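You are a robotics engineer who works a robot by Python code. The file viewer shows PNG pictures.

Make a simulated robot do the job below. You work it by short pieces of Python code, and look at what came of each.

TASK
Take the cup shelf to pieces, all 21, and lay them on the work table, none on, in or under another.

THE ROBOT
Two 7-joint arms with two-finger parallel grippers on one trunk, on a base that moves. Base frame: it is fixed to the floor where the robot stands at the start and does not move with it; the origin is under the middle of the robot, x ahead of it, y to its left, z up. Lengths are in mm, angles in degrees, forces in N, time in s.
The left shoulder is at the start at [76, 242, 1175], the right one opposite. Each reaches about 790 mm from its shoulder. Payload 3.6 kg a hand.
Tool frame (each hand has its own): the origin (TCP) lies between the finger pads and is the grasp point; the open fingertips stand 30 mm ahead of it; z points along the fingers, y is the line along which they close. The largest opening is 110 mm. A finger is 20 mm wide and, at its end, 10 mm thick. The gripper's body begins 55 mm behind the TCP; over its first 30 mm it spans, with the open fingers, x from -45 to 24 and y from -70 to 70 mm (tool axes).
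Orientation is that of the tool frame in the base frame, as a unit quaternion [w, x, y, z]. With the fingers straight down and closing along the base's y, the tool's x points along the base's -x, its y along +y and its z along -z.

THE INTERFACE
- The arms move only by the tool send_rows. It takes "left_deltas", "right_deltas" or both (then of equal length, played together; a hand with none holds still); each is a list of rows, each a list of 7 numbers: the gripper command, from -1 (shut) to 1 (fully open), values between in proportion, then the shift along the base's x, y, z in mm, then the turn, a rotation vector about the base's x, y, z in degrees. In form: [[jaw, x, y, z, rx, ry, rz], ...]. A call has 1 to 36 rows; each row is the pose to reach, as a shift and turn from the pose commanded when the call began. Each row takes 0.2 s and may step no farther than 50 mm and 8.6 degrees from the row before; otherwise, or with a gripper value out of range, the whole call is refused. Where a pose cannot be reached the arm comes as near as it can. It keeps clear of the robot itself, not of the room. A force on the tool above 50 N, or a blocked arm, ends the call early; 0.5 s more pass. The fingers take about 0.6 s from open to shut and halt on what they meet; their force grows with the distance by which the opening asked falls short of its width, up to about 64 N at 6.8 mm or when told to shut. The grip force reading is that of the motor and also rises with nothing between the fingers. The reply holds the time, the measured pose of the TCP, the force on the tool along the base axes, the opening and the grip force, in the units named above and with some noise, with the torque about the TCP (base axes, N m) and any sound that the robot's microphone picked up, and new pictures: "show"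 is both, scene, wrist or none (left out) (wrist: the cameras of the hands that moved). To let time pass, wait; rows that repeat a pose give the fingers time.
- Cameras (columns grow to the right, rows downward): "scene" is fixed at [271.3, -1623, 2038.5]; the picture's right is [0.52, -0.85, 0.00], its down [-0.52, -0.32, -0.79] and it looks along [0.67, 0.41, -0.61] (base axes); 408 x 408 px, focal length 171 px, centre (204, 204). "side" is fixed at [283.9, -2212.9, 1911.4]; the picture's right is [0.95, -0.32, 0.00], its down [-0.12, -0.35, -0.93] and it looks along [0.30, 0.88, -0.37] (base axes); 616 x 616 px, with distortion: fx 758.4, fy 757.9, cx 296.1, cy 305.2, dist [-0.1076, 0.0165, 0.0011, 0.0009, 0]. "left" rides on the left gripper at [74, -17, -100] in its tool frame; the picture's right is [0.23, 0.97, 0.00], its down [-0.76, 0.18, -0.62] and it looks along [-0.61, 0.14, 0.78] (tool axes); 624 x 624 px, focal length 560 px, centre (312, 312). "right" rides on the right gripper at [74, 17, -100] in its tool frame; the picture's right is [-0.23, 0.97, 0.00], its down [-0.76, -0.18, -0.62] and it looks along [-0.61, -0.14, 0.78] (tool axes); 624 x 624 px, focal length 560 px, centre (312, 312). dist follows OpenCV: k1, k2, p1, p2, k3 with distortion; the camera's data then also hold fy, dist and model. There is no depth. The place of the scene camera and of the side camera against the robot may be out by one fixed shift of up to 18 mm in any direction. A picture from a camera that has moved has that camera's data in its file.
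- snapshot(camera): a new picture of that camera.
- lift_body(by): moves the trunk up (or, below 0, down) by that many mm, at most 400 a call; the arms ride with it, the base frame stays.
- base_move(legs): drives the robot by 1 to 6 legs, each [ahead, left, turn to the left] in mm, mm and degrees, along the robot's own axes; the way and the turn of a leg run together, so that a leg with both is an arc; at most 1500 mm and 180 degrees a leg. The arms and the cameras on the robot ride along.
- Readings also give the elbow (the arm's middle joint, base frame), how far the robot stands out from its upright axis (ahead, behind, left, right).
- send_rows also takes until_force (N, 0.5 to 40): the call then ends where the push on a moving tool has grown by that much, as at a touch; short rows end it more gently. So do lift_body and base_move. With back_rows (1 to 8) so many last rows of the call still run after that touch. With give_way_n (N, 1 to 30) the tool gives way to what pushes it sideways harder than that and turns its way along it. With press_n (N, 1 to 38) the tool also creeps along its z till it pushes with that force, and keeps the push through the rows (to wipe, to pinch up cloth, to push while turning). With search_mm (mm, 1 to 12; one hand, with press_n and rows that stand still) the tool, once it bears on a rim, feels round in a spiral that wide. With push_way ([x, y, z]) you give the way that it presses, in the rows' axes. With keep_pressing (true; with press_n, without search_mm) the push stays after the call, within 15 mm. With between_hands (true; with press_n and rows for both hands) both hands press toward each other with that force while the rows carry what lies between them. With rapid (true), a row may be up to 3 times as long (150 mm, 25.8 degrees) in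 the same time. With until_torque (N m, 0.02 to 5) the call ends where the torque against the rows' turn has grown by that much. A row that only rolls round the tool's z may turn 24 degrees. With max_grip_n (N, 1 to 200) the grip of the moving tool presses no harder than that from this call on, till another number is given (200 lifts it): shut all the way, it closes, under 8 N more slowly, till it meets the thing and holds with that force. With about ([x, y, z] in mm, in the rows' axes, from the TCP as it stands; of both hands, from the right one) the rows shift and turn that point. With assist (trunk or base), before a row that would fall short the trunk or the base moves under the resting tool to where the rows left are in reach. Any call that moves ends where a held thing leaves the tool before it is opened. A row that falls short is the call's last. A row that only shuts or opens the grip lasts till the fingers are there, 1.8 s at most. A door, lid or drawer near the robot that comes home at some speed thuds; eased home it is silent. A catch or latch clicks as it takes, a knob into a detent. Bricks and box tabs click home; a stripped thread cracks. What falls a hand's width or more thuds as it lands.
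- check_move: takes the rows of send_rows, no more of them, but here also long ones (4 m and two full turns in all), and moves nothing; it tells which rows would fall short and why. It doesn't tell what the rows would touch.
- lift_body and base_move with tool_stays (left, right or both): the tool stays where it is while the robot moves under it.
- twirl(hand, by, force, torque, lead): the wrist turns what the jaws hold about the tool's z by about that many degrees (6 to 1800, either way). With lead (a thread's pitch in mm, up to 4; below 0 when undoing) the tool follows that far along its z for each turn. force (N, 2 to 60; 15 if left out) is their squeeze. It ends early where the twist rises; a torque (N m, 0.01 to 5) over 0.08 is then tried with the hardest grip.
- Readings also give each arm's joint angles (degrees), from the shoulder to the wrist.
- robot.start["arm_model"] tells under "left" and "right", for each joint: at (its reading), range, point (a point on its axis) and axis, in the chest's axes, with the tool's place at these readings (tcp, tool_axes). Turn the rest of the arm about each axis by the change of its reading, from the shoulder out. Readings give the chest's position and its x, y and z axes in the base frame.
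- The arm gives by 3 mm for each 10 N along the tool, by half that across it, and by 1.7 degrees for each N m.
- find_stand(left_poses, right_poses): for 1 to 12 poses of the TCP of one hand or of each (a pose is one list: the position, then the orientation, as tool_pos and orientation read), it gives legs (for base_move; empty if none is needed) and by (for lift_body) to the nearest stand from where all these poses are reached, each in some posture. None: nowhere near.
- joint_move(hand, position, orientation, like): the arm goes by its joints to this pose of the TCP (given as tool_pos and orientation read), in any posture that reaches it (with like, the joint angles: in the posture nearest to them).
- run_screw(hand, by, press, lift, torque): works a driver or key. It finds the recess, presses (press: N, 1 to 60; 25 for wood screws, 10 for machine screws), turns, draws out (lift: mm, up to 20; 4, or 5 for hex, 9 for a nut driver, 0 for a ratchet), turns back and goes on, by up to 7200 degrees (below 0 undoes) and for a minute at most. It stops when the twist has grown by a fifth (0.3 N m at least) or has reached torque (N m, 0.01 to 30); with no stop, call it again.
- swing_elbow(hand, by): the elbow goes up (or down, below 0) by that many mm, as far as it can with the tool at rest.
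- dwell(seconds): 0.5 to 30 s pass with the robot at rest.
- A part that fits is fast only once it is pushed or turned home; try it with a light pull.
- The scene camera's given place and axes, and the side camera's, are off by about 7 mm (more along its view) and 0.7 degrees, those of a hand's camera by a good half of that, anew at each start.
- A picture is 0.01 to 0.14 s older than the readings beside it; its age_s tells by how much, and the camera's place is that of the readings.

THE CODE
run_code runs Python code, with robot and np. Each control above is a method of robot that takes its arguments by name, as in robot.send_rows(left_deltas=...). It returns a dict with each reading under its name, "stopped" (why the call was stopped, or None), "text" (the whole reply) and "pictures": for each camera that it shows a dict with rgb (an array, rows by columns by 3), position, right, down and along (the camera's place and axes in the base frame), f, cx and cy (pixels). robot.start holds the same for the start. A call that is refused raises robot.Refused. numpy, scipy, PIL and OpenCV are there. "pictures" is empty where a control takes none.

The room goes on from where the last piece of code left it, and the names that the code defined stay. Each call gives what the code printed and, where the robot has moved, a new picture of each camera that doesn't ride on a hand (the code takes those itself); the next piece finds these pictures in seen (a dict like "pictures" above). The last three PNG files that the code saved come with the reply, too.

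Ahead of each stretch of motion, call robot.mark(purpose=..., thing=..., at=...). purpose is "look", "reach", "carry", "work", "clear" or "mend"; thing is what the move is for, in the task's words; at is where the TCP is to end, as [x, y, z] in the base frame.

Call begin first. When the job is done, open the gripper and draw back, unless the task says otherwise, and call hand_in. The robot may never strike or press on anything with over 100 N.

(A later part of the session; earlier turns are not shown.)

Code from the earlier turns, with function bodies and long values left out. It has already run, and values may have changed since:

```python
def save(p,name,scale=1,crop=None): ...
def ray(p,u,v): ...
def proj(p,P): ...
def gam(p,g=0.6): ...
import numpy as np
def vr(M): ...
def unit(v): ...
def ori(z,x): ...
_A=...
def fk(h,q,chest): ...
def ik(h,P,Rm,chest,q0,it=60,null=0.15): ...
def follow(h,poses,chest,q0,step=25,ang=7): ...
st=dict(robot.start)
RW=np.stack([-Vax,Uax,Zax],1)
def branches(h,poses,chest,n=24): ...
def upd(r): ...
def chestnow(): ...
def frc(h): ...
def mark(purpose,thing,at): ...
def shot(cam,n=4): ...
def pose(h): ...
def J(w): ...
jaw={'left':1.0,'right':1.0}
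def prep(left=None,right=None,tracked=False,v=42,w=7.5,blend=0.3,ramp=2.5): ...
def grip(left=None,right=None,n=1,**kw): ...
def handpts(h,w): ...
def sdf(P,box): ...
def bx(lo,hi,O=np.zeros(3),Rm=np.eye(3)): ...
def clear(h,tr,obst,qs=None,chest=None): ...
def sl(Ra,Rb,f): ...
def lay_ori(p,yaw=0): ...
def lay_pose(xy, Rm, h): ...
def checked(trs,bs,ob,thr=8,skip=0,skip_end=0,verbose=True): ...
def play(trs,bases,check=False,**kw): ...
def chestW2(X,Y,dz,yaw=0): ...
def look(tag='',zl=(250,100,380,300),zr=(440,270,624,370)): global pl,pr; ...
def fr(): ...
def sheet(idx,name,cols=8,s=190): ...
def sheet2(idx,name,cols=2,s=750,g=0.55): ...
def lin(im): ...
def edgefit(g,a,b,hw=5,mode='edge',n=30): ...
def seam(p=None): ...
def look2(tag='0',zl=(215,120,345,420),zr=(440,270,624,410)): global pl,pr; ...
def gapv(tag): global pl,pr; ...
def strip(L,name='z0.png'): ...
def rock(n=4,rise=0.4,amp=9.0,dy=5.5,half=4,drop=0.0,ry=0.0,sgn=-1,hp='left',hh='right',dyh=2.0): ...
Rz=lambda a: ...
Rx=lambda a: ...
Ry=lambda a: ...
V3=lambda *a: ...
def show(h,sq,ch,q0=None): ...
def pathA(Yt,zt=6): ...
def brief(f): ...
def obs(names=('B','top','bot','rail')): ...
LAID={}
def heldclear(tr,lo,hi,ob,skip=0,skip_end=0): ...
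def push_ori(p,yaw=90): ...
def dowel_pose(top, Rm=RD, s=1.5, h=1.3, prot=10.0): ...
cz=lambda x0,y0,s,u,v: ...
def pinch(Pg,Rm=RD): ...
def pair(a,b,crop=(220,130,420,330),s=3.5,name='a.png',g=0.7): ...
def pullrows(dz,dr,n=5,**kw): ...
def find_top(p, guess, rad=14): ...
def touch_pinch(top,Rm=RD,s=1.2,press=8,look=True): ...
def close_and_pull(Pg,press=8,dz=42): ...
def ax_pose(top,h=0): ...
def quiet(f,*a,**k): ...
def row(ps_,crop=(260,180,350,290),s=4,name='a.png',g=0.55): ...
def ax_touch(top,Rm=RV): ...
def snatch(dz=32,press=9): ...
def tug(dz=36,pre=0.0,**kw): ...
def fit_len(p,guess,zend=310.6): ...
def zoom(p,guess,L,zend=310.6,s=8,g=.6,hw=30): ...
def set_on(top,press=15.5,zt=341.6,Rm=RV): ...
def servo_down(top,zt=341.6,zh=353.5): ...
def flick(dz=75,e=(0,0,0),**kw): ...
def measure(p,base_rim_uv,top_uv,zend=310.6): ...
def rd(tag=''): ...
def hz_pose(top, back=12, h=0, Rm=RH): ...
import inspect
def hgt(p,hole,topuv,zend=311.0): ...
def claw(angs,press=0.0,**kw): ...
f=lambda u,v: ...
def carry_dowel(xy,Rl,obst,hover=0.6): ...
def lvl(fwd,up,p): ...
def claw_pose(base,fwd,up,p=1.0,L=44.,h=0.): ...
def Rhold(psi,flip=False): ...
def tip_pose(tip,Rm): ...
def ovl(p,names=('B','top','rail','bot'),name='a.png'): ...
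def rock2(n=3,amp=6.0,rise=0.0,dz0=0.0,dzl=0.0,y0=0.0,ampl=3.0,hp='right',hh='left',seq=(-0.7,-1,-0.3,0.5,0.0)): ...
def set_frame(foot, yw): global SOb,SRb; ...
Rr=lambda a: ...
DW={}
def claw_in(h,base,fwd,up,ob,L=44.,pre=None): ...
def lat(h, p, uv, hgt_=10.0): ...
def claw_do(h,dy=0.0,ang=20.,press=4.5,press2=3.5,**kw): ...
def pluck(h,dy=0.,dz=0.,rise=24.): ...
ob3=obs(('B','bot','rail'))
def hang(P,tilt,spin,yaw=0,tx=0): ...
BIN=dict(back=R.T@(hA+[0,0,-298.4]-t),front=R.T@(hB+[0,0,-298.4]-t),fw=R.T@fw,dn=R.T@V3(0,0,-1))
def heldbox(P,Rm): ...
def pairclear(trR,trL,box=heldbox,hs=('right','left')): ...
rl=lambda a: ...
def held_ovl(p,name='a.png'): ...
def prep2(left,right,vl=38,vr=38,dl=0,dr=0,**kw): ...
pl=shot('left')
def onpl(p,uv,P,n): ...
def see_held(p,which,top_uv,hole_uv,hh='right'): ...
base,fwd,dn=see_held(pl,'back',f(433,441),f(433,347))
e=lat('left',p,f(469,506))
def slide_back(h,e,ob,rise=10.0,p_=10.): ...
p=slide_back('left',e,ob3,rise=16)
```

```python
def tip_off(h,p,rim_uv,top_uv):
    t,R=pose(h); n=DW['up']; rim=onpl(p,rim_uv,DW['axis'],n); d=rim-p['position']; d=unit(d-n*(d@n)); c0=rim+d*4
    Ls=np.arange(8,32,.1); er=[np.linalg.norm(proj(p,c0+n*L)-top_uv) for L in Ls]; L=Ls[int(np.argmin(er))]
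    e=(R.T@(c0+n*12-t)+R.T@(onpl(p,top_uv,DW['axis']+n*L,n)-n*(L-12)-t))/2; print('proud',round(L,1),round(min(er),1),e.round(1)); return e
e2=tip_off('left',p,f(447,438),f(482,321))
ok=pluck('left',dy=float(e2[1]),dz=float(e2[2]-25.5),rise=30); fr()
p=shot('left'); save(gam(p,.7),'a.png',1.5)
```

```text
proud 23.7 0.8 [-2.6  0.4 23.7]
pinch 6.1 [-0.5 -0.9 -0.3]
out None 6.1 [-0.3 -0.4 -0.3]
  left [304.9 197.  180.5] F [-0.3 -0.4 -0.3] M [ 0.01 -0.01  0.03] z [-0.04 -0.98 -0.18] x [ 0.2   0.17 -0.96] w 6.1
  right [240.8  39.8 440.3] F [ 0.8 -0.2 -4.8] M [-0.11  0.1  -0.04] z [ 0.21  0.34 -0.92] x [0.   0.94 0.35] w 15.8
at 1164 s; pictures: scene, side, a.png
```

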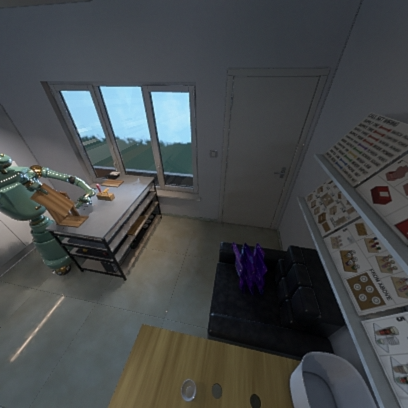

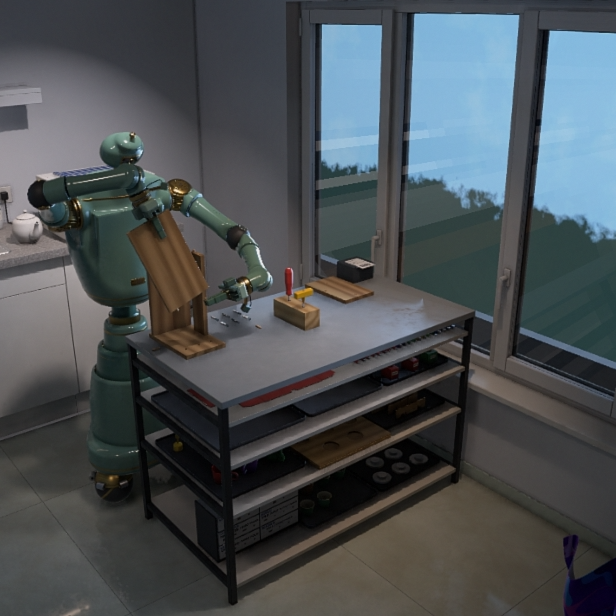

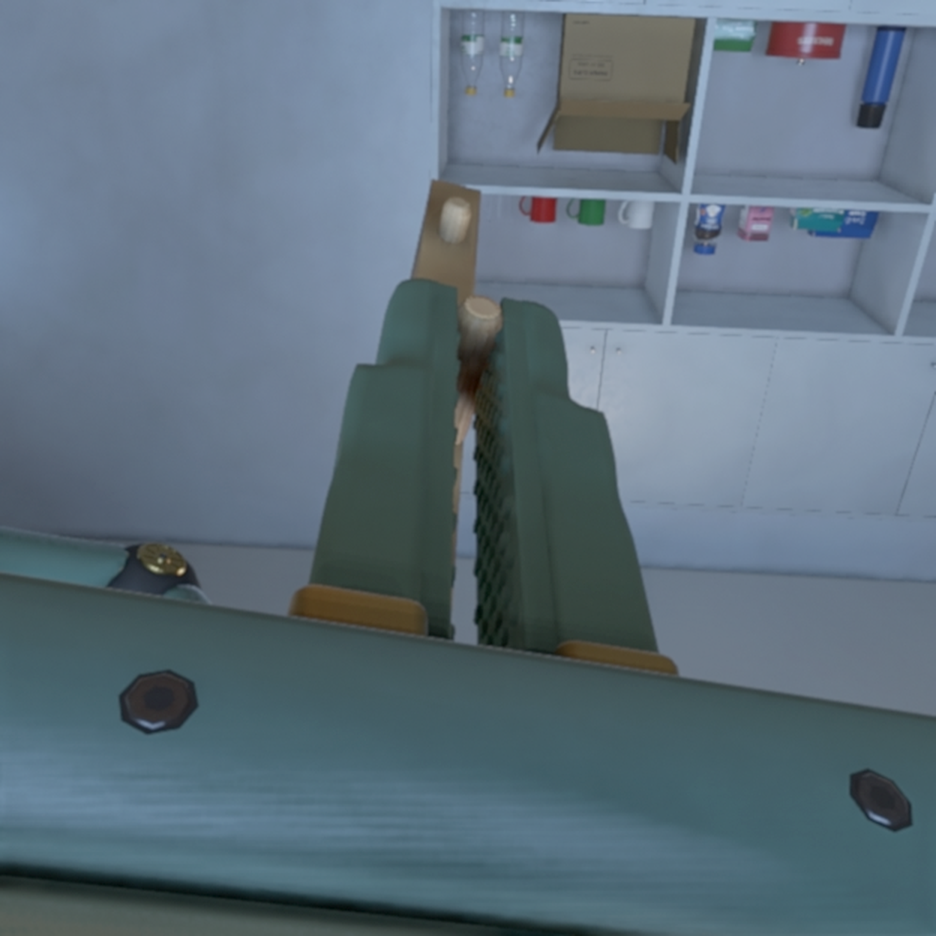

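```python
def lay_path(xy,Rl,hover=0.7,back=(-10,45,-8)):
    t,Rt=pose('left'); Pl=lay_pose(xy,Rl,hover)
    return Pl,[(t+back,sl(Rt,Rl,.18)),(Pl*.75+t*.25+[0,0,75],sl(Rt,Rl,.7)),(Pl+[0,0,45],Rl),(Pl+[0,0,9],Rl),(Pl,Rl)]
Rl=lay_ori(10,90); Pl,wl=lay_path((300,345),Rl); mark('carry','dowel',Pl)
tR,RR_=pose('right'); sh_=RR_@(BIN['back']+BIN['front'])*1.0; sh_=RR_[:,0]*(BIN['back'][0]+BIN['front'][0])
wr=[(tR+sh_*a/180,RR_@Rz(a)) for a in(60,120,179.8)]
print(sh_,(RR_@Rz(60))[:,0],hang((0,0,0),12,-60,0,20)[1][:,0])
trs,bs=prep2(wl,wr,vl=[30,40,36,30,6],vr=20,dr=3)
pc=pairclear(trs['right'],trs['left']); hc=heldclear(trs['right'],(-95,-8,-42),(62,8,267),ob3); print(pc,hc)
ob3=obs(('B','bot','rail'))
if checked(trs,bs,{k:v for k,v in ob3.items() if k!='table'},thr=8) and pc[0]>15 and hc[0][1][0]>15: play(trs,bs)
t,R=pose('left'); print(t+R@[10,0,30]); fr(); p=shot('left'); save(gam(p,.7),'a.png',1.5)
```

```text
[ -0.1  -31.15 -11.39] [0.85 0.4  0.34] [0.85 0.41 0.34]
(37.9, 'finger', 0) [('rail', (41.8, 21)), ('bot', (72.4, 16))]
left 29 margin 48 err 0.0 [  78.   28.  -96.   57. -107.   75.   96.] [(('body', 'rail'), 40.8, 0), (('cam', 'key'), 54.3, 14)]
right 29 margin 44 err 0.0 [ 118.   37.  -87.   93. -102.   98.  121.] []
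[298.88 354.44  -1.04]
  left [301.1 351.6  30. ] F [ 0.6 -0.2 -0.1] M [ 0.02 -0.02 -0.01] z [ 0.   -0.18 -0.98] x [ 0.01  0.98 -0.18] w 6.1
  right [240.3   8.1 428. ] F [-0.6  1.3 -5.3] M [-0.27  0.14  0.03] z [ 0.21  0.34 -0.92] x [ 0.   -0.94 -0.34] w 15.8
at 1171 s; pictures: scene, side, a.png
```

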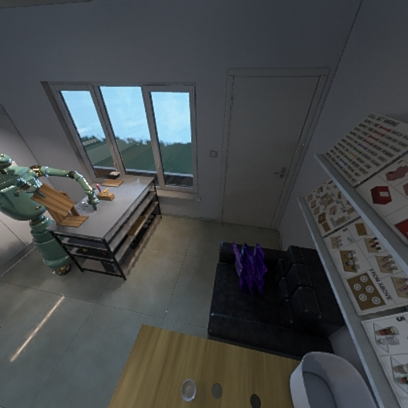

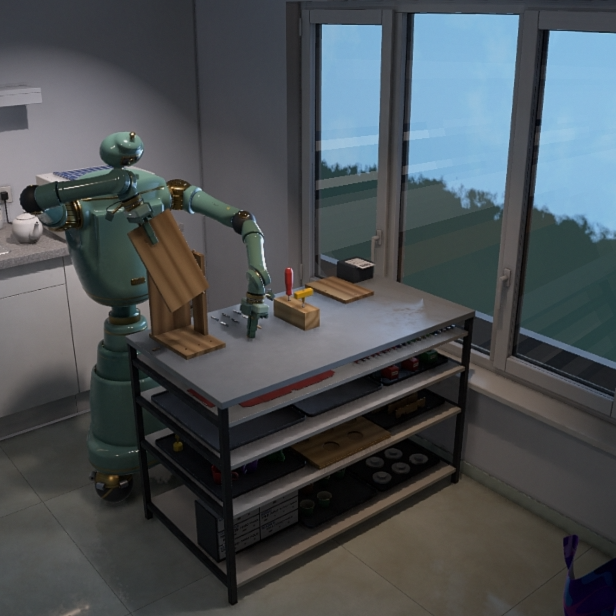

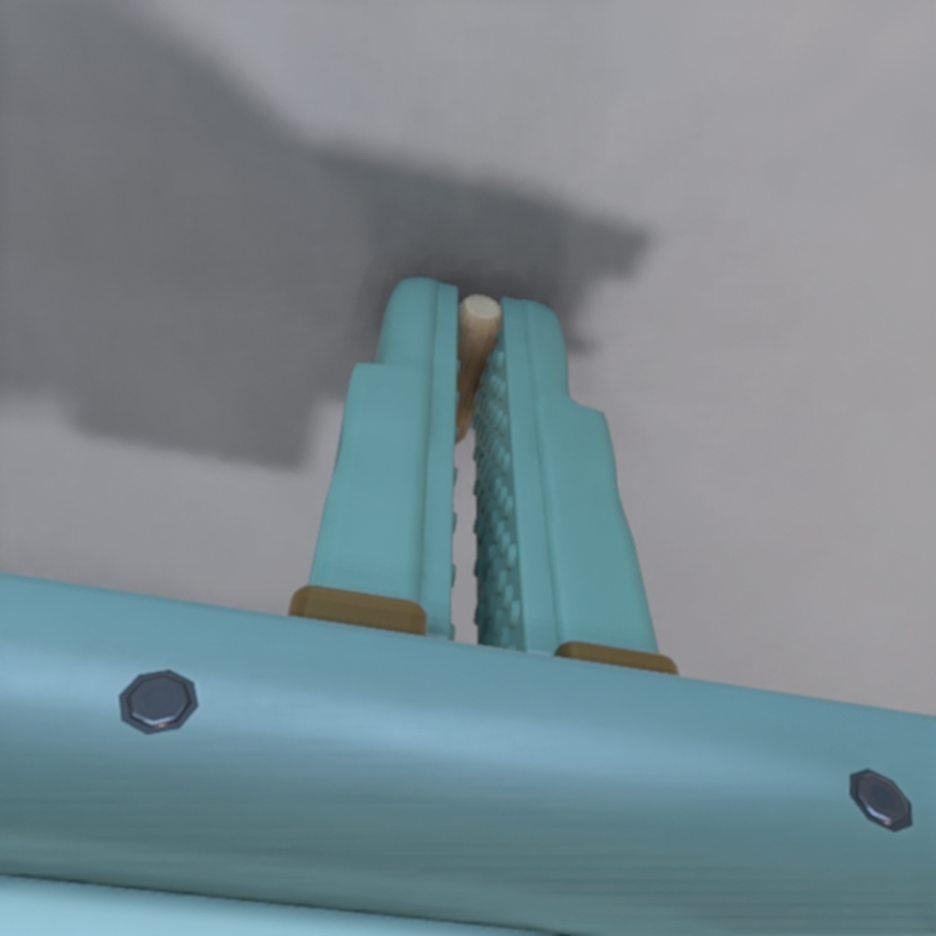

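```python
def let_go(h='left',w=12):
    t,Rt=pose(h); mark('clear','dowel',t+[0,0,40]); grip(**{h:J(w)},n=1); return t,Rt
def to_held(which,ob):
    t,Rt=let_go()
    tR,RR_=pose('right'); b=tR+RR_@BIN[which]; n=RR_@BIN['dn']; fwd=unit(tR+RR_@BIN['front' if which=='back' else 'back']-b)
    Pc,Rc_=claw_pose(b,fwd,n); mark('reach','dowel',Pc); Ph=Pc-fwd*44+n*26
    wl=[(t+[0,0,9],Rt,J(17)),(t+[0,-4,50],Rt,J(20)),(t*.3+Ph*.7+[0,30,10],sl(Rt,Rc_,.6),J(20)),(Ph,Rc_,J(20))]
    trs,bs=prep(wl,v=[12,35,40,30],ramp=1.5); pc=pairclear([(tR,RR_,-1)],trs['left']); print(pc)
    if checked(trs,bs,{k:v for k,v in ob.items() if k!='table'},thr=8,skip=2) and pc[0]>12: play(trs,bs)
    p=shot('left'); held_ovl(p); return p
pl=to_held('front',ob3); fr()
```

```text
(25.2, 'finger', 11)
left 12 margin 41 err 0.0 [ 67.  29. -68.  63. -64.  70.  64.] [(('body', 'rail'), 30.8, 9)]
  left [302.5 200.6 192.6] F [-0.7 -0.9  0.5] M [ 0.01 -0.01 -0.02] z [ 0.   -0.94 -0.34] x [ 0.2   0.33 -0.92] w 19.7
  right [240.3   7.6 428. ] F [-0.6 -1.1 -6.2] M [-0.27  0.15  0.  ] z [ 0.21  0.34 -0.92] x [ 0.   -0.94 -0.34] w 15.8
at 1174 s; pictures: scene, side, a.png
```

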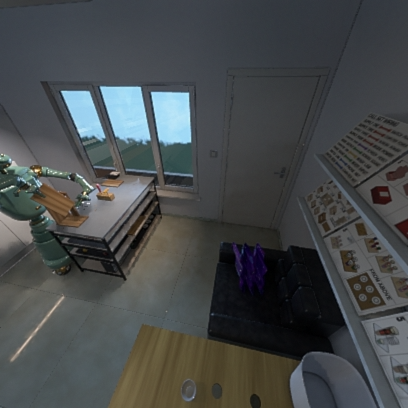

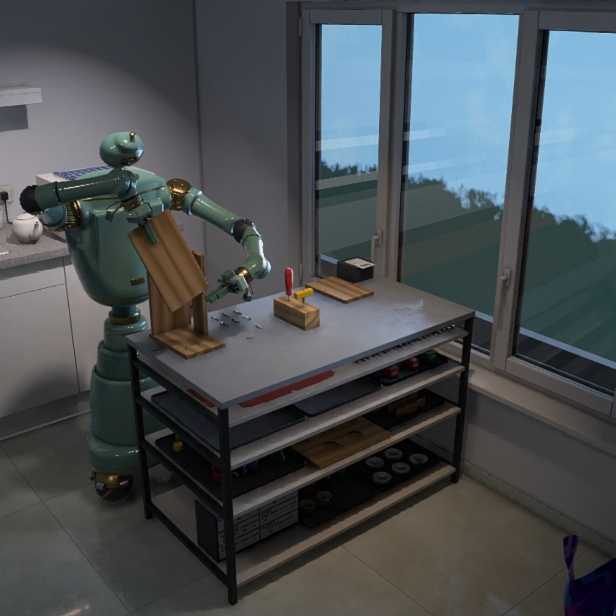

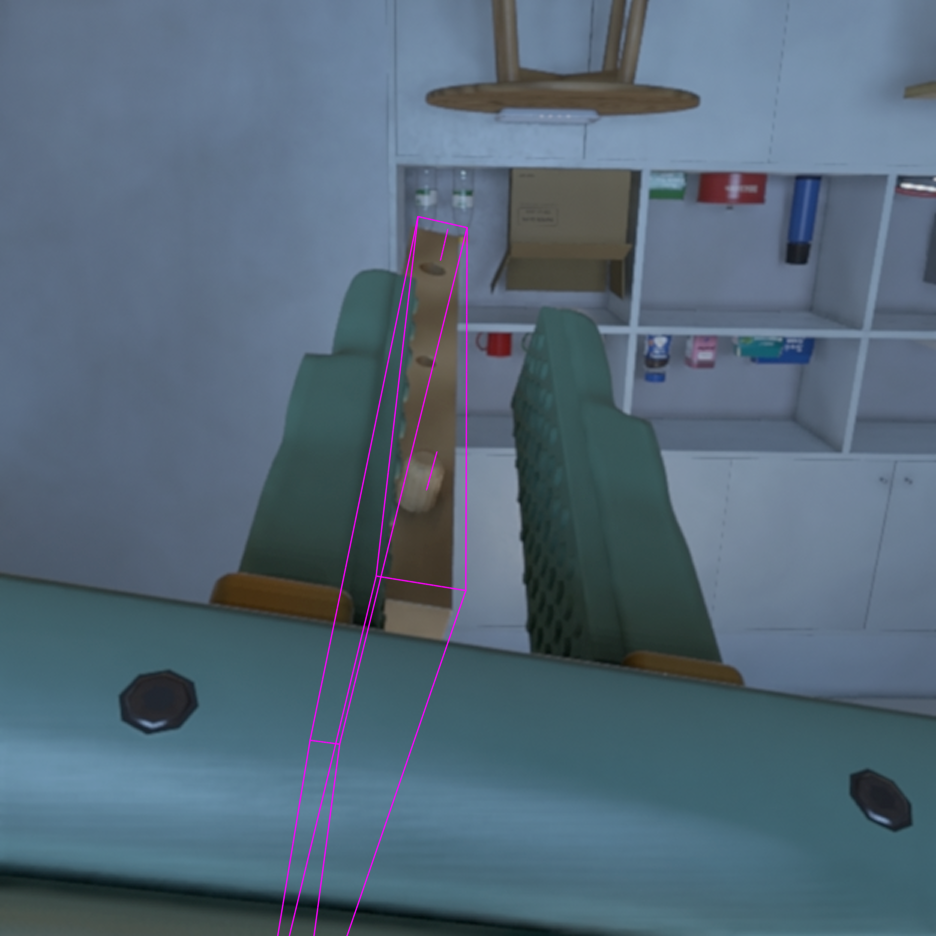

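```python
base,fwd,dn=see_held(pl,'front',f(425,462),f(424,361))
Pc,Rc_=claw_pose(base,fwd,dn)
p=claw_in('left',base,fwd,dn,ob3,pre=[(Pc-fwd*22+dn*21,Rc_,J(20))]); fr()
```

```text
dowel - model [-2.2  3.7  0.9] hole - model [-2.5  4.5  1.1]
left 5 margin 50 err 0.0 [ 70.  27. -74.  66. -59.  62.  68.] [(('body', 'rail'), 13.0, 4)]
touch True err in tool axes [-1.7 -0.7 -0.1] [ 0.33  0.62 -0.8 ]
  left [295.2 155.  203.7] F [ 0.3  0.6 -0.8] M [ 0.02 -0.04  0.04] z [ 0.01 -0.94 -0.33] x [ 0.21  0.32 -0.92] w 13.9
  right [239.8   7.8 428.1] F [-0.3  0.1 -4.5] M [-0.29  0.19  0.04] z [ 0.2   0.34 -0.92] x [ 0.   -0.94 -0.34] w 15.8
at 1177 s; pictures: scene, side, a.png
```

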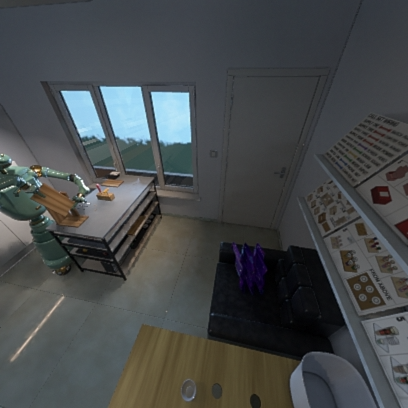

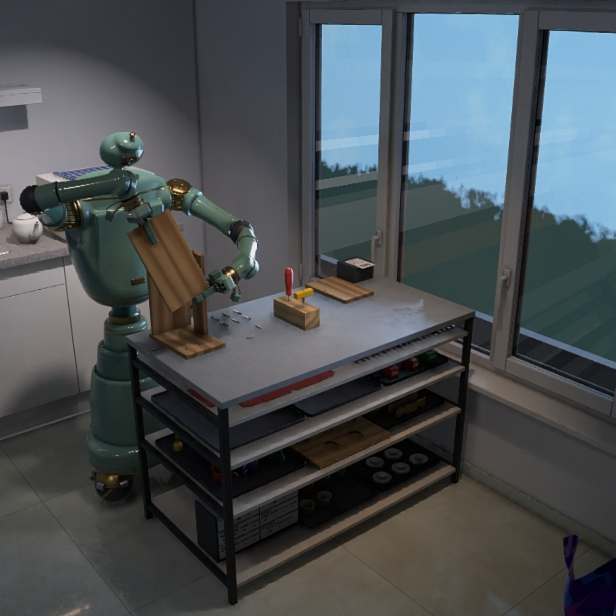

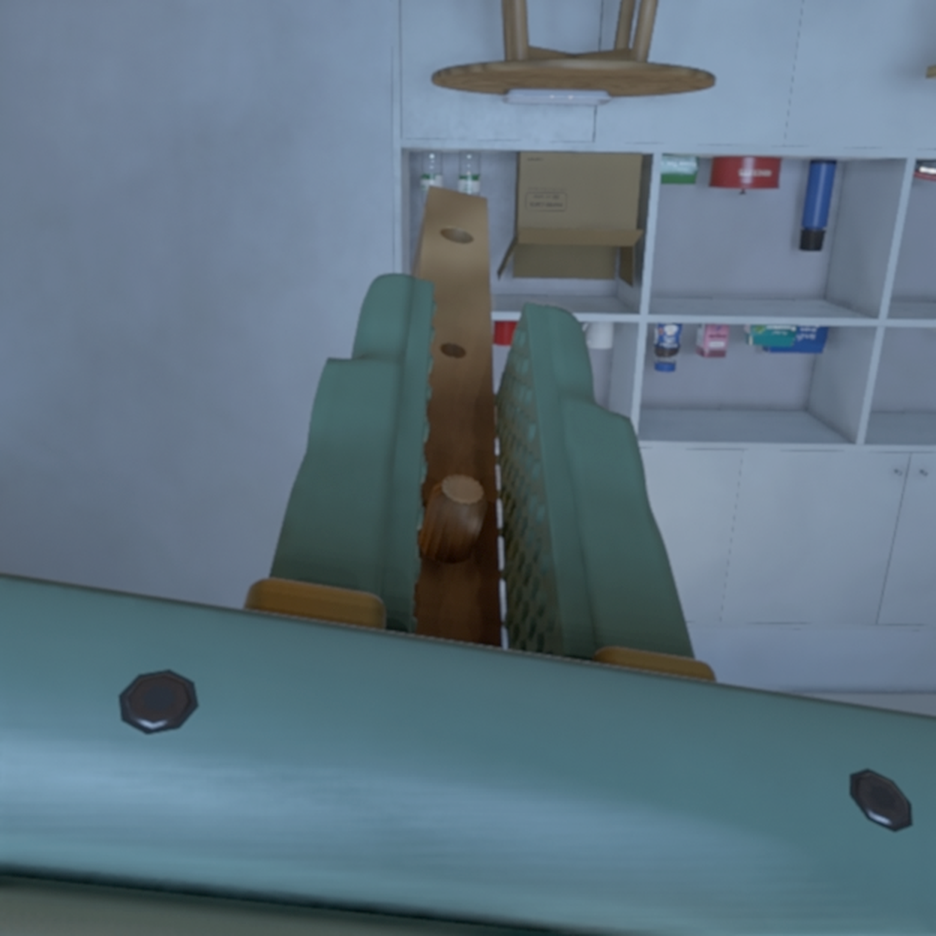

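```python
e=lat('left',p,f(461,489)); print(e)
p=claw_do('left',dy=float(e[1]),ang=23,press=7,press2=7)
save(gam(p,.7),'b.png',1.5)
if st['left_gripper_width']>5: p=slide_back('left',e,ob3,rise=16); fr()
```

```text
[-0.7 -0.7 -9.1]
pinch 5.8 [ 2.7  4.5 -6.7]
None ['stops so far: 1, the hardest at 53 N']
  left [294.1 151.5 196.7] F [  4.    4.4 -13.3] M [ 1.25 -0.06  0.09] z [-0.06 -1.   -0.  ] x [ 0.2  -0.01 -0.98] w 5.8
  right [240.1   5.9 432.1] F [-4.3 -4.8  7.1] M [-0.76  0.31  0.14] z [ 0.2   0.32 -0.92] x [ 0.01 -0.94 -0.33] w 15.8
err [-0.7  1.1 -0.9] [ 0.7 -0.5  0.2]
  left [293.8 189.2 207.1] F [ 0.7 -0.5  0.2] M [-0.02  0.01  0.  ] z [-0.03 -0.98 -0.18] x [ 0.21  0.17 -0.96] w 15.9
  right [239.8   7.7 428.5] F [-0.   0.8 -4.9] M [-0.26  0.09 -0.02] z [ 0.21  0.34 -0.92] x [ 0.01 -0.94 -0.34] w 15.8
at 1181 s; pictures: scene, side, b.png, a.png
```

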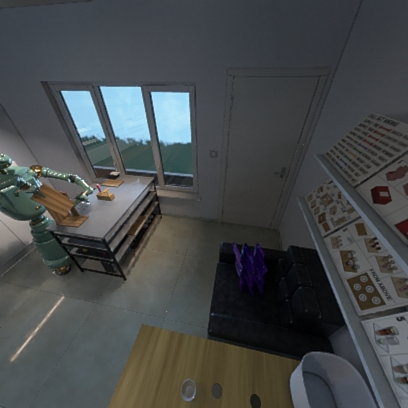

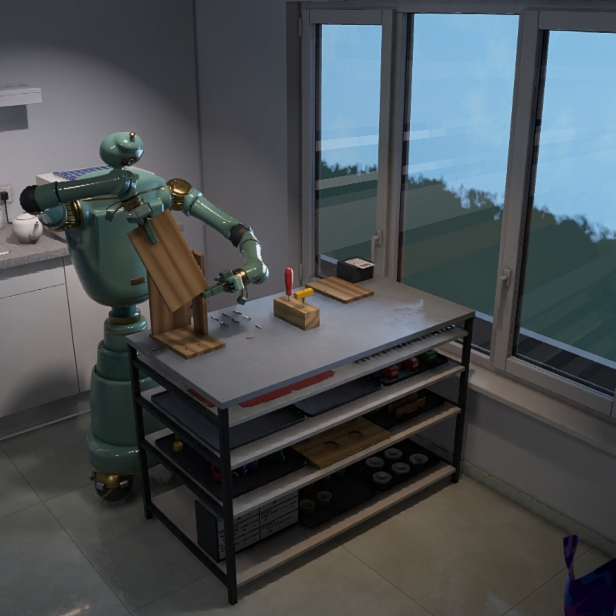

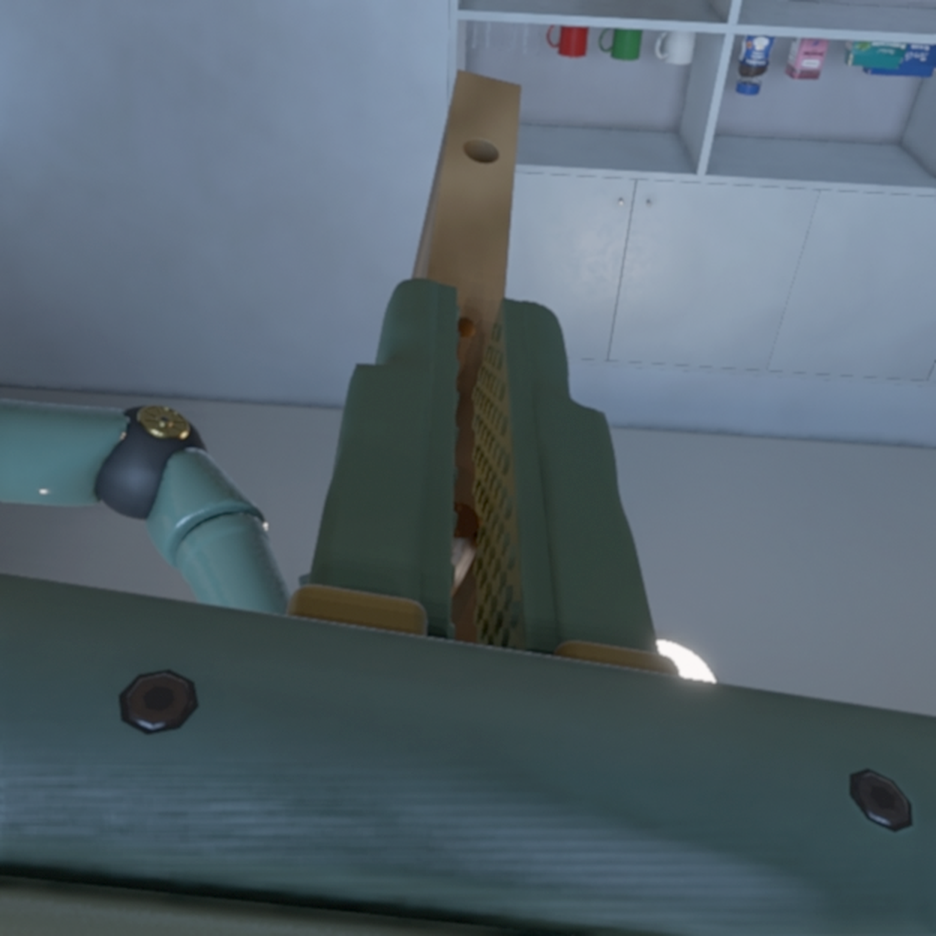

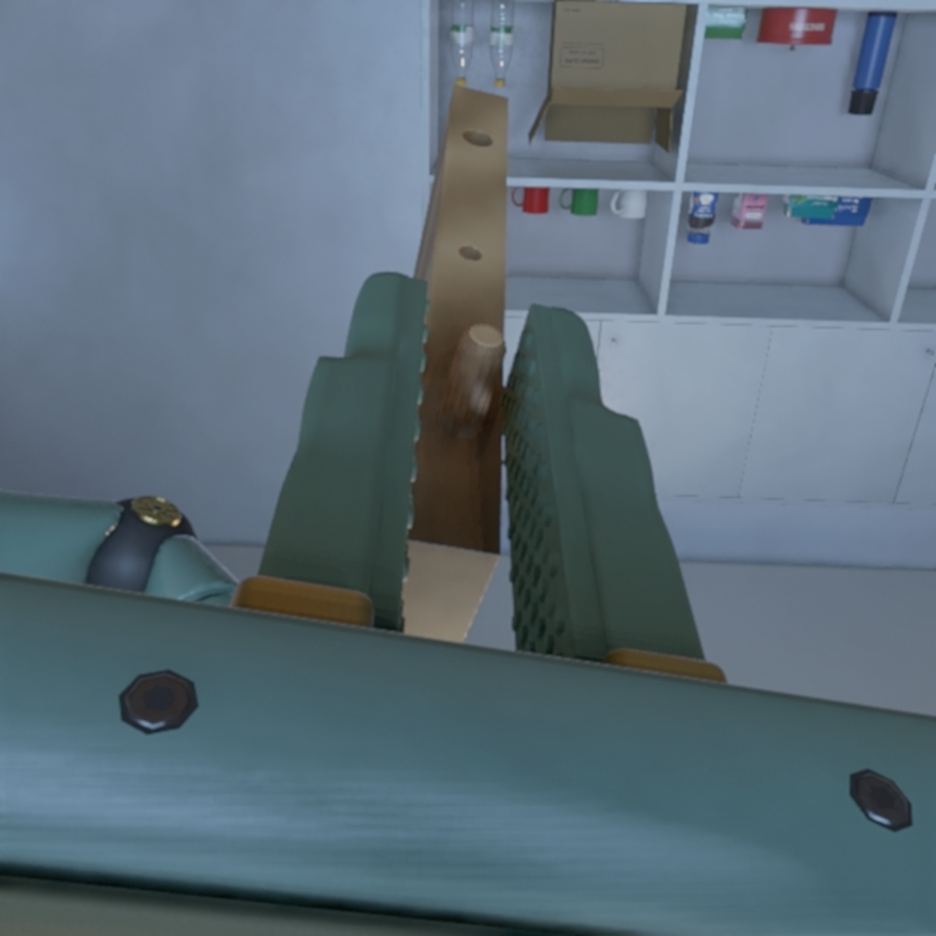

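```python
e2=tip_off('left',p,f(460,436),f(486,336))
ok=pluck('left',dy=float(e2[1]),dz=float(e2[2]-25.5),rise=30)
if ok:
    LAID['dowels']=bx([222,318,-3],[308,428,6]); ob3=obs(('B','bot','rail'))
    Pl,wl=lay_path((264,345),lay_ori(10,90)); mark('carry','dowel',Pl)
    trs,bs=prep(wl,v=[30,40,36,30,6],ramp=2)
    if checked(trs,bs,{k:v for k,v in ob3.items() if k not in('table','dowels')},thr=8): play(trs,bs)
t,R=pose('left'); print(t+R@[10,0,30]); fr(); p=shot('left'); save(gam(p,.7),'a.png',1.5)
```

```text
proud 20.0 4.1 [-2.8  2.4 25.3]
pinch 5.8 [0.8 0.  0.7]
out None 5.8 [-0.1 -0.8  0.5]
left 15 margin 49 err 0.0 [  77.   35.  -96.   71. -112.   73.  105.] [(('body', 'rail'), 41.2, 0)]
[265.17 351.7   -2.38]
  left [264.3 349.5  28.2] F [ 0.9 -0.1  3.5] M [ 0.06 -0.01 -0.01] z [-0.   -0.17 -0.98] x [ 0.01  0.98 -0.17] w 5.8
  right [240.7   8.  428.4] F [-0.3 -0.3 -6.3] M [-0.3   0.15  0.01] z [ 0.21  0.34 -0.92] x [ 0.01 -0.94 -0.34] w 15.8
at 1186 s; pictures: scene, side, a.png
```

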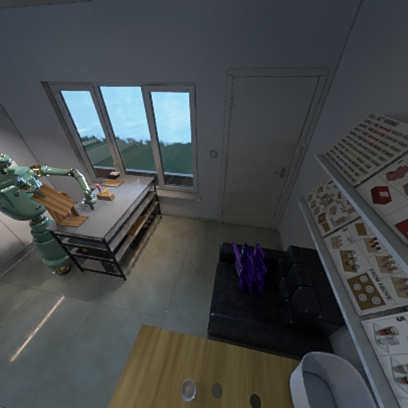

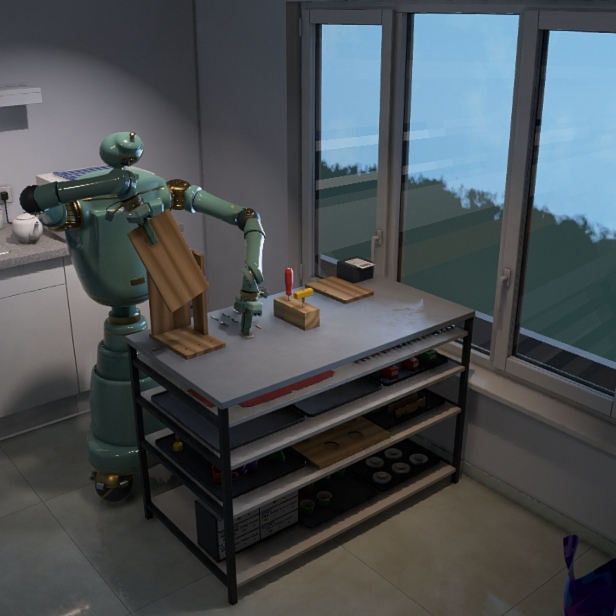

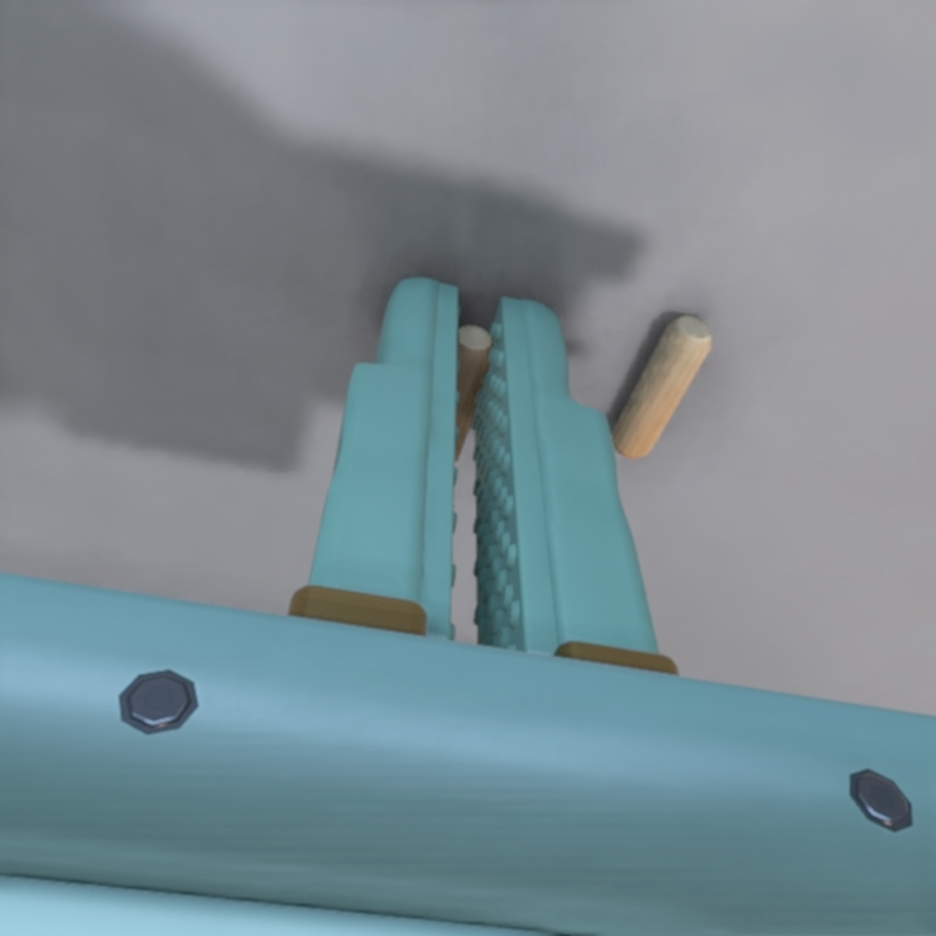

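```python
tR,RR_=pose('right'); Cn=tR+RR_@V3(-95,0,256.5)+[-2.3,4,1]; u_=-RR_[:,2]; fw_=RR_[:,0]
def corner_grip(C,u,fw,al,depth=60):
    c,s=np.cos(np.radians(al)),np.sin(np.radians(al)); d=c*u+s*fw; return C+d*(depth-30),ori(d,-s*u+c*fw)
def board_in_tool(al,depth=60):
    c,s=np.cos(np.radians(al)),np.sin(np.radians(al)); u=V3(-s,0,c); fw=V3(c,0,s); C=V3(0,0,30-depth)
    return np.array([C+u*a+fw*b+V3(0,y,0) for a in np.linspace(0,299,13) for b in np.linspace(0,156,7) for y in(-8,8)])
def ptsclear(tr,X,ob,skip=0,skip_end=0):
    best={}
    for i,(P_,R_,j) in enumerate(tr):
        if i<skip or i>=len(tr)-skip_end: continue
        for n,b in ob.items():
            d=sdf(P_+X@R_.T,b).min()
            if d<best.get(n,(1e9,))[0]: best[n]=(round(float(d),1),i)
    return sorted([(n,v) for n,v in best.items() if v[0]<80],key=lambda x:x[1][0])
def dense(seq,step=25,ang=7):
    out=[]
    for (a,A_),(b,B_) in zip(seq[:-1],seq[1:]):
        n=int(max(np.linalg.norm(b-a)/step,np.linalg.norm(vr(B_@A_.T))/ang))+1
        out+=[(a+(b-a)*k/n,sl(A_,B_,k/n),-.7) for k in range(1,n+1)]
    return out
ch=chestnow(); ob4=dict(ob3); ob4['torso']=bx([-420,-90,-400],[-110,350,560])
for al in(50,65):
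    Pg,Rg=corner_grip(Cn,u_,fw_,al); Ply,Rly=corner_grip(V3(-52,634,6),V3(1,0,0),V3(0,1,0),al)
    qs,w,e_=follow('left',[(Pg-Rg[:,2]*75,Rg),(Pg,Rg)],ch,[67,29,-68,63,-64,70,64]); qg=qs[-1]
    print(al,Pg.round(0),Rg[:,2].round(2),round(w),round(e_,1),qg.round(0),clear('left',[(Pg,Rg,-.5)],ob3,[qg],ch)[:3],np.linalg.norm(vr(Rly@Rg.T)).round(0),vr(Rly@Rg.T).round(0))
    print('  lay',[(b[0][0].round(0).astype(int).tolist(),round(b[1]),round(b[2],1)) for b in branches('left',[(Ply,Rly)],ch,n=12)[:3]])
    for mid1,mid2 in(((230,330,250),(20,520,200)),((200,380,230),(-10,560,130)),((150,400,280),(-30,600,250))):
        seq=[(Pg,Rg),(V3(*mid1),sl(Rg,Rly,.1)),(V3(*mid2),sl(Rg,Rly,.6)),(Ply+[0,0,90],sl(Rg,Rly,.92)),(Ply+[0,0,20],Rly)]
        tr=dense(seq); qs,w,e_=follow('left',[t[:2] for t in tr],ch,qg)
        print('   ',mid1,mid2,round(w),round(e_,1),qs[-1].round(0),'j6',np.array(qs)[:,5].min().round(0),clear('left',tr,ob3,qs,ch)[:2],ptsclear(tr,board_in_tool(al),ob4)[:4])
```

```text
50 [285. 160. 237.] [-0.13 -0.94  0.33] 16 0.0 [ 61.  14. -59.  41. -45.  97.  31.] [(('body', 'rail'), 12.1, 0), (('finger', 'rail'), 52.6, 0), (('cam', 'rail'), 59.6, 0)] 167.0 [104. -23. 129.]
  lay [([-26, 51, -29, 96, -35, -105, 80], 40, np.float64(0.0)), ([-34, 24, 3, 96, -73, -67, 60], 32, np.float64(0.0)), ([-22, -9, 37, 96, 27, 27, -118], 14, np.float64(0.0))]
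    (230, 330, 250) (20, 520, 200) 0 0.0 [ -11.   64.  -57.  101.   81.  127. -172.] j6 29.0 [(('arm', 'driver'), -11.9, 7), (('body', 'driver'), -7.2, 7)] [('driver', (-7.6, 26)), ('rail', (-7.3, 12)), ('block', (-3.1, 28)), ('key', (13.9, 23))]
    (200, 380, 230) (-10, 560, 130) 0 0.0 [ -12.   64.  -54.  101.   81.  125. -172.] j6 45.0 [(('arm', 'driver'), -25.0, 8), (('body', 'driver'), -13.7, 8)] [('block', (-13.0, 25)), ('driver', (-11.3, 28)), ('rail', (-7.3, 13)), ('table', (18.7, 32))]
    (150, 400, 280) (-30, 600, 250) 0 1.4 [  -5.   65.  -64.  101.   82.  131. -172.] j6 37.0 [(('body', 'driver'), 4.5, 8), (('arm', 'driver'), 4.8, 8)] [('driver', (-12.7, 29)), ('rail', (-7.1, 9)), ('block', (-3.1, 32)), ('table', (18.7, 34))]
65 [286. 159. 230.] [-0.08 -0.99  0.08] 44 0.0 [ 62.  21. -61.  55. -49.  80.  47.] [(('body', 'rail'), 10.1, 0), (('finger', 'rail'), 52.0, 0)] 167.0 [104. -23. 129.]
  lay [([-28, 12, 10, 96, -70, -70, 50], 35, np.float64(0.0)), ([-24, 0, 22, 96, 64, 53, -162], 8, np.float64(0.0)), ([-9, -21, 50, 96, 24, 27, -127], 2, np.float64(0.0))]
    (230, 330, 250) (20, 520, 200) 0 89.5 [ -11.   59.  -49.  101.    6. -138.   99.] j6 -142.0 [(('body', 'rail'), 13.9, 0), (('body', 'driver'), 17.7, 6)] [('driver', (-8.1, 26)), ('rail', (-5.4, 11)), ('block', (-3.9, 28)), ('key', (13.5, 23))]
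    (200, 380, 230) (-10, 560, 130) 0 33.5 [ -26.   45.  -22.  101.   81.  115. -172.] j6 12.0 [(('arm', 'driver'), -1.0, 7), (('body', 'driver'), 1.9, 6)] [('driver', (-11.8, 28)), ('block', (-11.0, 25)), ('rail', (-7.5, 14)), ('table', (18.7, 32))]
    (150, 400, 280) (-30, 600, 250) 0 62.9 [  -4.   61.  -59.  101.   16. -144.  108.] j6 -148.0 [(('finger', 'rail'), 4.4, 4), (('body', 'rail'), 11.8, 0)] [('driver', (-11.3, 29)), ('rail', (-7.0, 9)), ('block', (-3.9, 32)), ('table', (18.7, 34))]
at 1186 s; pictures: none, as the robot has not moved
```

```python
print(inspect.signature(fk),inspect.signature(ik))
def fkW(h,q,ch):
    o=fk(h,np.array(q,float),ch) if len(inspect.signature(fk).parameters)>2 else None
    return o
o=None
try: o=fk('left',np.array(st['left_joint angles']),ch); print([np.round(x,1) if np.ndim(x)<3 else x.shape for x in o][:2],len(o))
except Exception as e: print(e); o=fk('left',np.array(st['left_joint angles'])); print([np.round(x,1) for x in o][:2],len(o))
print(pose('left')[0])
```

```text
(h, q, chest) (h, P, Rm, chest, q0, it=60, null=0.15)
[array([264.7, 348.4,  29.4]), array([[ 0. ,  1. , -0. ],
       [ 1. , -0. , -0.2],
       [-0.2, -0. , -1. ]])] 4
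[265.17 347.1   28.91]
at 1186 s; pictures: none, as the robot has not moved
```

```python
print([np.shape(x) for x in o],np.round(o[2],0))
from scipy.interpolate import CubicSpline
def segd(X,a,b):
    d=b-a; s=np.clip((X-a)@d/(d@d),0,1); return np.linalg.norm(X-a-s[:,None]*d,axis=1).min()
def qpath(Q,n=40):
    Q=np.array(Q,float); s=np.r_[0,np.cumsum(np.abs(np.diff(Q,axis=0)).max(1))]; return CubicSpline(s/s[-1],Q,bc_type='natural')(np.linspace(0,1,n))
HPL=np.vstack(list(handpts('left',16).values()))[::3]
def qeval(qs,X,ob,ch):
    m=1e9; who=None; tr=[]
    for i,q in enumerate(qs):
        o=fk('left',q,ch); P_,R_=o[0],o[1]; tr.append((P_,R_,-1)); Y_=P_+X@R_.T; H_=P_+HPL@R_.T; pts=np.array(o[2])
        A_=np.array([pts[3]+(pts[6]-pts[3])*s for s in np.linspace(0,1,6)])
        for n,b in ob.items():
            d=min(sdf(Y_,b).min(),sdf(H_,b).min() if n!='torso' else 1e9,sdf(A_,b).min()-50 if n!='torso' else 1e9)
            if d<m: m,who=d,(n,i)
        d=min(segd(Y_,pts[1],pts[3])-60,segd(Y_,pts[3],pts[6])-50)
        if d<m: m,who=d,('arm',i)
    return m,who,tr
al=55; X=board_in_tool(al)
Pg,Rg=corner_grip(Cn,u_,fw_,al); Ply,Rly=corner_grip(V3(-52,634,6),V3(1,0,0),V3(0,1,0),al)
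qs,w,e_=follow('left',[(Pg-Rg[:,2]*75,Rg),(Pg,Rg)],ch,[67,29,-68,63,-64,70,64]); qg=qs[-1]
qs,w,e_=follow('left',[(Pg+[5,50,35],Rg)],ch,qg); qS=qs[-1]
qs,w,e_=follow('left',[(Ply,Rly),(Ply+[0,0,70],Rly)],ch,[-26,51,-29,96,-35,-105,80]); qE=qs[-1]; print(qg.round(0),qS.round(0),qE.round(0),w,e_)
rg=np.random.default_rng(1); lo,hi=_A['left']['rng'].T
def cost(v):
    Q=[qS,v[:7],v[7:],qE]; qs=qpath(Q,26); m,who,tr=qeval(qs,X[::2],ob4,ch)
    L=sum(np.linalg.norm(b[0]-a[0])+5*np.linalg.norm(vr(b[1]@a[1].T)) for a,b in zip(tr[:-1],tr[1:])); mg=np.minimum(qs-lo,hi-qs).min()
    return -min(m,45)*30+L+max(0,20-mg)*40,m,who,L
v=np.r_[qS*.67+qE*.33,qS*.33+qE*.67]; best=cost(v); print(best)
import time; t0=time.time(); sg=12
while time.time()-t0<60:
    v2=v+rg.normal(size=14)*sg*(rg.random(14)<.4); c=cost(v2)
    if c[0]<best[0]: v,best=v2,c
    sg=12 if time.time()-t0<30 else 5
print(best,v.round(0))
qs=qpath([qS,v[:7],v[7:],qE],14); m,who,tr=qeval(qs,X,ob4,ch)
for q,(P_,R_,j) in zip(qs,tr): print(q.round(0),P_.round(0),'z',R_[:,2].round(2),'far',(P_+R_@X[-8]).round(0))
```

```text
[(3,), (3, 3), (7, 3), (7, 3)] [[-216.  302.  424.]
 [-216.  370.  424.]
 [-140.  423.  405.]
 [  48.  521.  348.]
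 [ 130.  492.  305.]
 [ 265.  382.  217.]
 [ 265.  372.  162.]]
[ 61.  17. -60.  47. -46.  91.  36.] [ 63.  24. -59.  52. -44.  92.  40.] [ -38.   52.  -14.  113.  -30. -107.   70.] 27.546359272976282 4.507255867908794e-13
(np.float64(2996.531272359859), np.float64(-43.418306138180114), ('table', 16), np.float64(1693.9820882144554))
(np.float64(1771.4843360297825), np.float64(-3.9164447416223993), ('driver', 24), np.float64(1653.9909937811105)) [ 35.  33. -26.  77. -41.  46.  43.  16.  56. -32. 103. -66.  -4.  68.]
[ 63.  24. -59.  52. -44.  92.  40.] [291. 210. 270.] z [-0.11 -0.96  0.24] far [225.  65. 509.]
[ 53.  26. -45.  60. -41.  77.  39.] [311. 234. 273.] z [ 0.13 -0.93  0.35] far [266. 101. 523.]
[ 44.  29. -34.  68. -39.  62.  39.] [330. 282. 268.] z [ 0.38 -0.85  0.37] far [316. 142. 518.]
[ 36.  33. -26.  77. -41.  46.  42.] [336. 334. 247.] z [ 0.59 -0.76  0.27] far [364. 167. 479.]
[ 29.  40. -25.  85. -48.  31.  49.] [328. 374. 215.] z [ 0.74 -0.67  0.09] far [398. 169. 403.]
[ 24.  48. -27.  94. -57.  16.  58.] [308. 404. 184.] z [ 0.83 -0.56 -0.07] far [411. 172. 317.]
[ 18.  55. -31. 101. -65.   0.  66.] [280. 425. 163.] z [ 0.88 -0.45 -0.13] far [403. 183. 256.]
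[ 12.  60. -33. 106. -69. -15.  73.] [249. 441. 155.] z [ 0.93 -0.35 -0.1 ] far [388. 201. 233.]
[  5.  62. -33. 110. -69. -31.  76.] [221. 458. 151.] z [ 0.97 -0.25 -0.03] far [378. 232. 232.]
[ -3.  63. -31. 113. -66. -46.  78.] [192. 483. 145.] z [ 1.   -0.09  0.03] far [377. 283. 235.]
[-11.  62. -28. 114. -59. -61.  77.] [157. 520. 133.] z [0.99 0.12 0.06] far [379. 361. 223.]
[-20.  59. -24. 114. -50. -77.  76.] [111. 567. 113.] z [0.93 0.37 0.05] far [369. 466. 187.]
[-29.  56. -19. 114. -40. -92.  73.] [ 47. 616.  91.] z [0.78 0.62 0.01] far [329. 588. 131.]
[ -38.   52.  -14.  113.  -30. -107.   70.] [-35. 659.  76.] z [0.57 0.82 0.  ] far [247. 712.  68.]
at 1186 s; pictures: none, as the robot has not moved
```

```python
def end_grip(E,u,fw,al,depth=50):
    c,s=np.cos(np.radians(al)),np.sin(np.radians(al)); d=c*u+s*fw; return E+d*(depth-30),ori(d,-s*u+c*fw)
def board_in_tool2(al,depth=50,off=78):
    c,s=np.cos(np.radians(al)),np.sin(np.radians(al)); u=V3(-s,0,c); fw=V3(c,0,s); C=V3(0,0,30-depth)-fw*off
    return np.array([C+u*a+fw*b+V3(0,y,0) for a in np.linspace(0,299,13) for b in np.linspace(0,156,7) for y in(-8,8)])
qR=np.array(st['right_joint angles'])
for al,tx,PR in((25,35,(243,-5,425)),(25,42,(243,-15,415)),(32,32,(243,5,430))):
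    P1,R1=hang(PR,12,-179.8,0,tx); qs,w,e_=follow('right',[(P1,R1)],ch,qR); print('R',round(w),round(e_,1))
    E=P1+R1@V3(-25,0,256.5); u1=-R1[:,2]; f1=R1[:,0]; X=board_in_tool2(al,50,70)
    Pg,Rg=end_grip(E,u1,f1,al); Ply,Rly=end_grip(V3(-55,712,6),V3(1,0,0),V3(0,-1,0),al)
    qs,w,e_=follow('left',[(Pg-Rg[:,2]*70,Rg),(Pg,Rg)],ch,[67,29,-68,63,-64,70,64]); qg=qs[-1]
    print(al,Pg.round(0),Rg[:,2].round(2),round(w),round(e_,1),qg.round(0),clear('left',[(Pg-Rg[:,2]*70,Rg,-.5),(Pg,Rg,-.5)],ob3,[qs[0],qg],ch)[:3])
    for m1,m2,m3 in(((270,290,270),(60,470,230),(-40,650,130)),((270,300,290),(20,440,220),(-50,640,150))):
        up_=lambda a: Ry(-a)@Rly
        seq=[(Pg,Rg),(V3(*m1),sl(Rg,up_(40),.25)),(V3(*m2),sl(Rg,up_(40),.75)),(V3(*m3),up_(36)),(Ply+[0,0,45],up_(14)),(Ply+[0,0,14],Rly),(Ply,Rly)]
        tr=dense(seq); qs,w,e_=follow('left',[t[:2] for t in tr],ch,qg)
        print('   ',round(w),round(e_,1),qs[-1].round(0),'j6',np.array(qs)[:,5].min().round(0),clear('left',tr,ob3,qs,ch)[:3],ptsclear(tr,X,ob4,skip_end=2)[:4])
```

```text
R 48 0.0
25 [293. 142. 243.] [-0.19 -0.85  0.48] 17 51.4 [ 64.   1. -50.  19. -57. 118.  20.] [(('body', 'rail'), 23.9, 1), (('cam', 'B'), 48.1, 0), (('cam', 'table'), 48.2, 0)]
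    13 0.0 [-15.  54. -25.  36. -12. 108.  90.] j6 87.0 [(('finger', 'table'), 5.5, 36), (('body', 'rail'), 17.1, 1), (('body', 'block'), 19.0, 11)] [('rail', (13.5, 9)), ('driver', (16.3, 30)), ('block', (23.0, 34)), ('table', (26.1, 34))]
    17 0.0 [-14.  56. -30.  36.  -9. 109.  88.] j6 84.0 [(('finger', 'table'), 5.5, 36), (('body', 'rail'), 17.2, 1), (('body', 'driver'), 26.3, 8)] [('rail', (7.0, 9)), ('driver', (17.6, 30)), ('block', (23.0, 34)), ('table', (26.1, 34))]
R 46 0.0
25 [293. 153. 253.] [-0.19 -0.91  0.38] 9 27.1 [ 65.   7. -56.  27. -53. 112.  28.] [(('body', 'rail'), 24.4, 1)]
    30 0.0 [-15.  55. -26.  36. -11. 109.  89.] j6 86.0 [(('finger', 'table'), 5.5, 35), (('body', 'driver'), 12.8, 8), (('body', 'rail'), 21.7, 0)] [('rail', (9.3, 9)), ('driver', (16.3, 29)), ('block', (23.0, 33)), ('table', (26.1, 33))]
    28 0.0 [-14.  56. -31.  36.  -8. 109.  88.] j6 82.0 [(('finger', 'table'), 5.5, 36), (('body', 'driver'), 16.7, 8), (('body', 'rail'), 22.3, 0)] [('rail', (3.6, 9)), ('driver', (17.6, 30)), ('block', (23.0, 34)), ('table', (26.1, 34))]
R 49 0.0
32 [293. 141. 239.] [-0.17 -0.89  0.42] 0 39.1 [ 66.   0. -55.  15. -57. 119.  18.] [(('body', 'rail'), 23.0, 1), (('arm', 'rail'), 51.7, 1), (('cam', 'table'), 52.7, 0)]
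    17 0.0 [ -3.  51. -28.  19. -34. 127.  85.] j6 86.0 [(('finger', 'table'), 7.3, 36), (('body', 'driver'), 11.2, 9), (('body', 'rail'), 17.4, 1)] [('rail', (16.1, 9)), ('driver', (17.3, 30)), ('block', (23.0, 34)), ('table', (26.1, 34))]
    17 0.0 [ -2.  51. -32.  19. -31. 127.  84.] j6 83.0 [(('finger', 'table'), 7.3, 36), (('body', 'driver'), 16.4, 8), (('body', 'rail'), 17.8, 1)] [('rail', (10.5, 9)), ('driver', (18.5, 30)), ('block', (23.0, 34)), ('table', (26.1, 34))]
at 1186 s; pictures: none, as the robot has not moved
```

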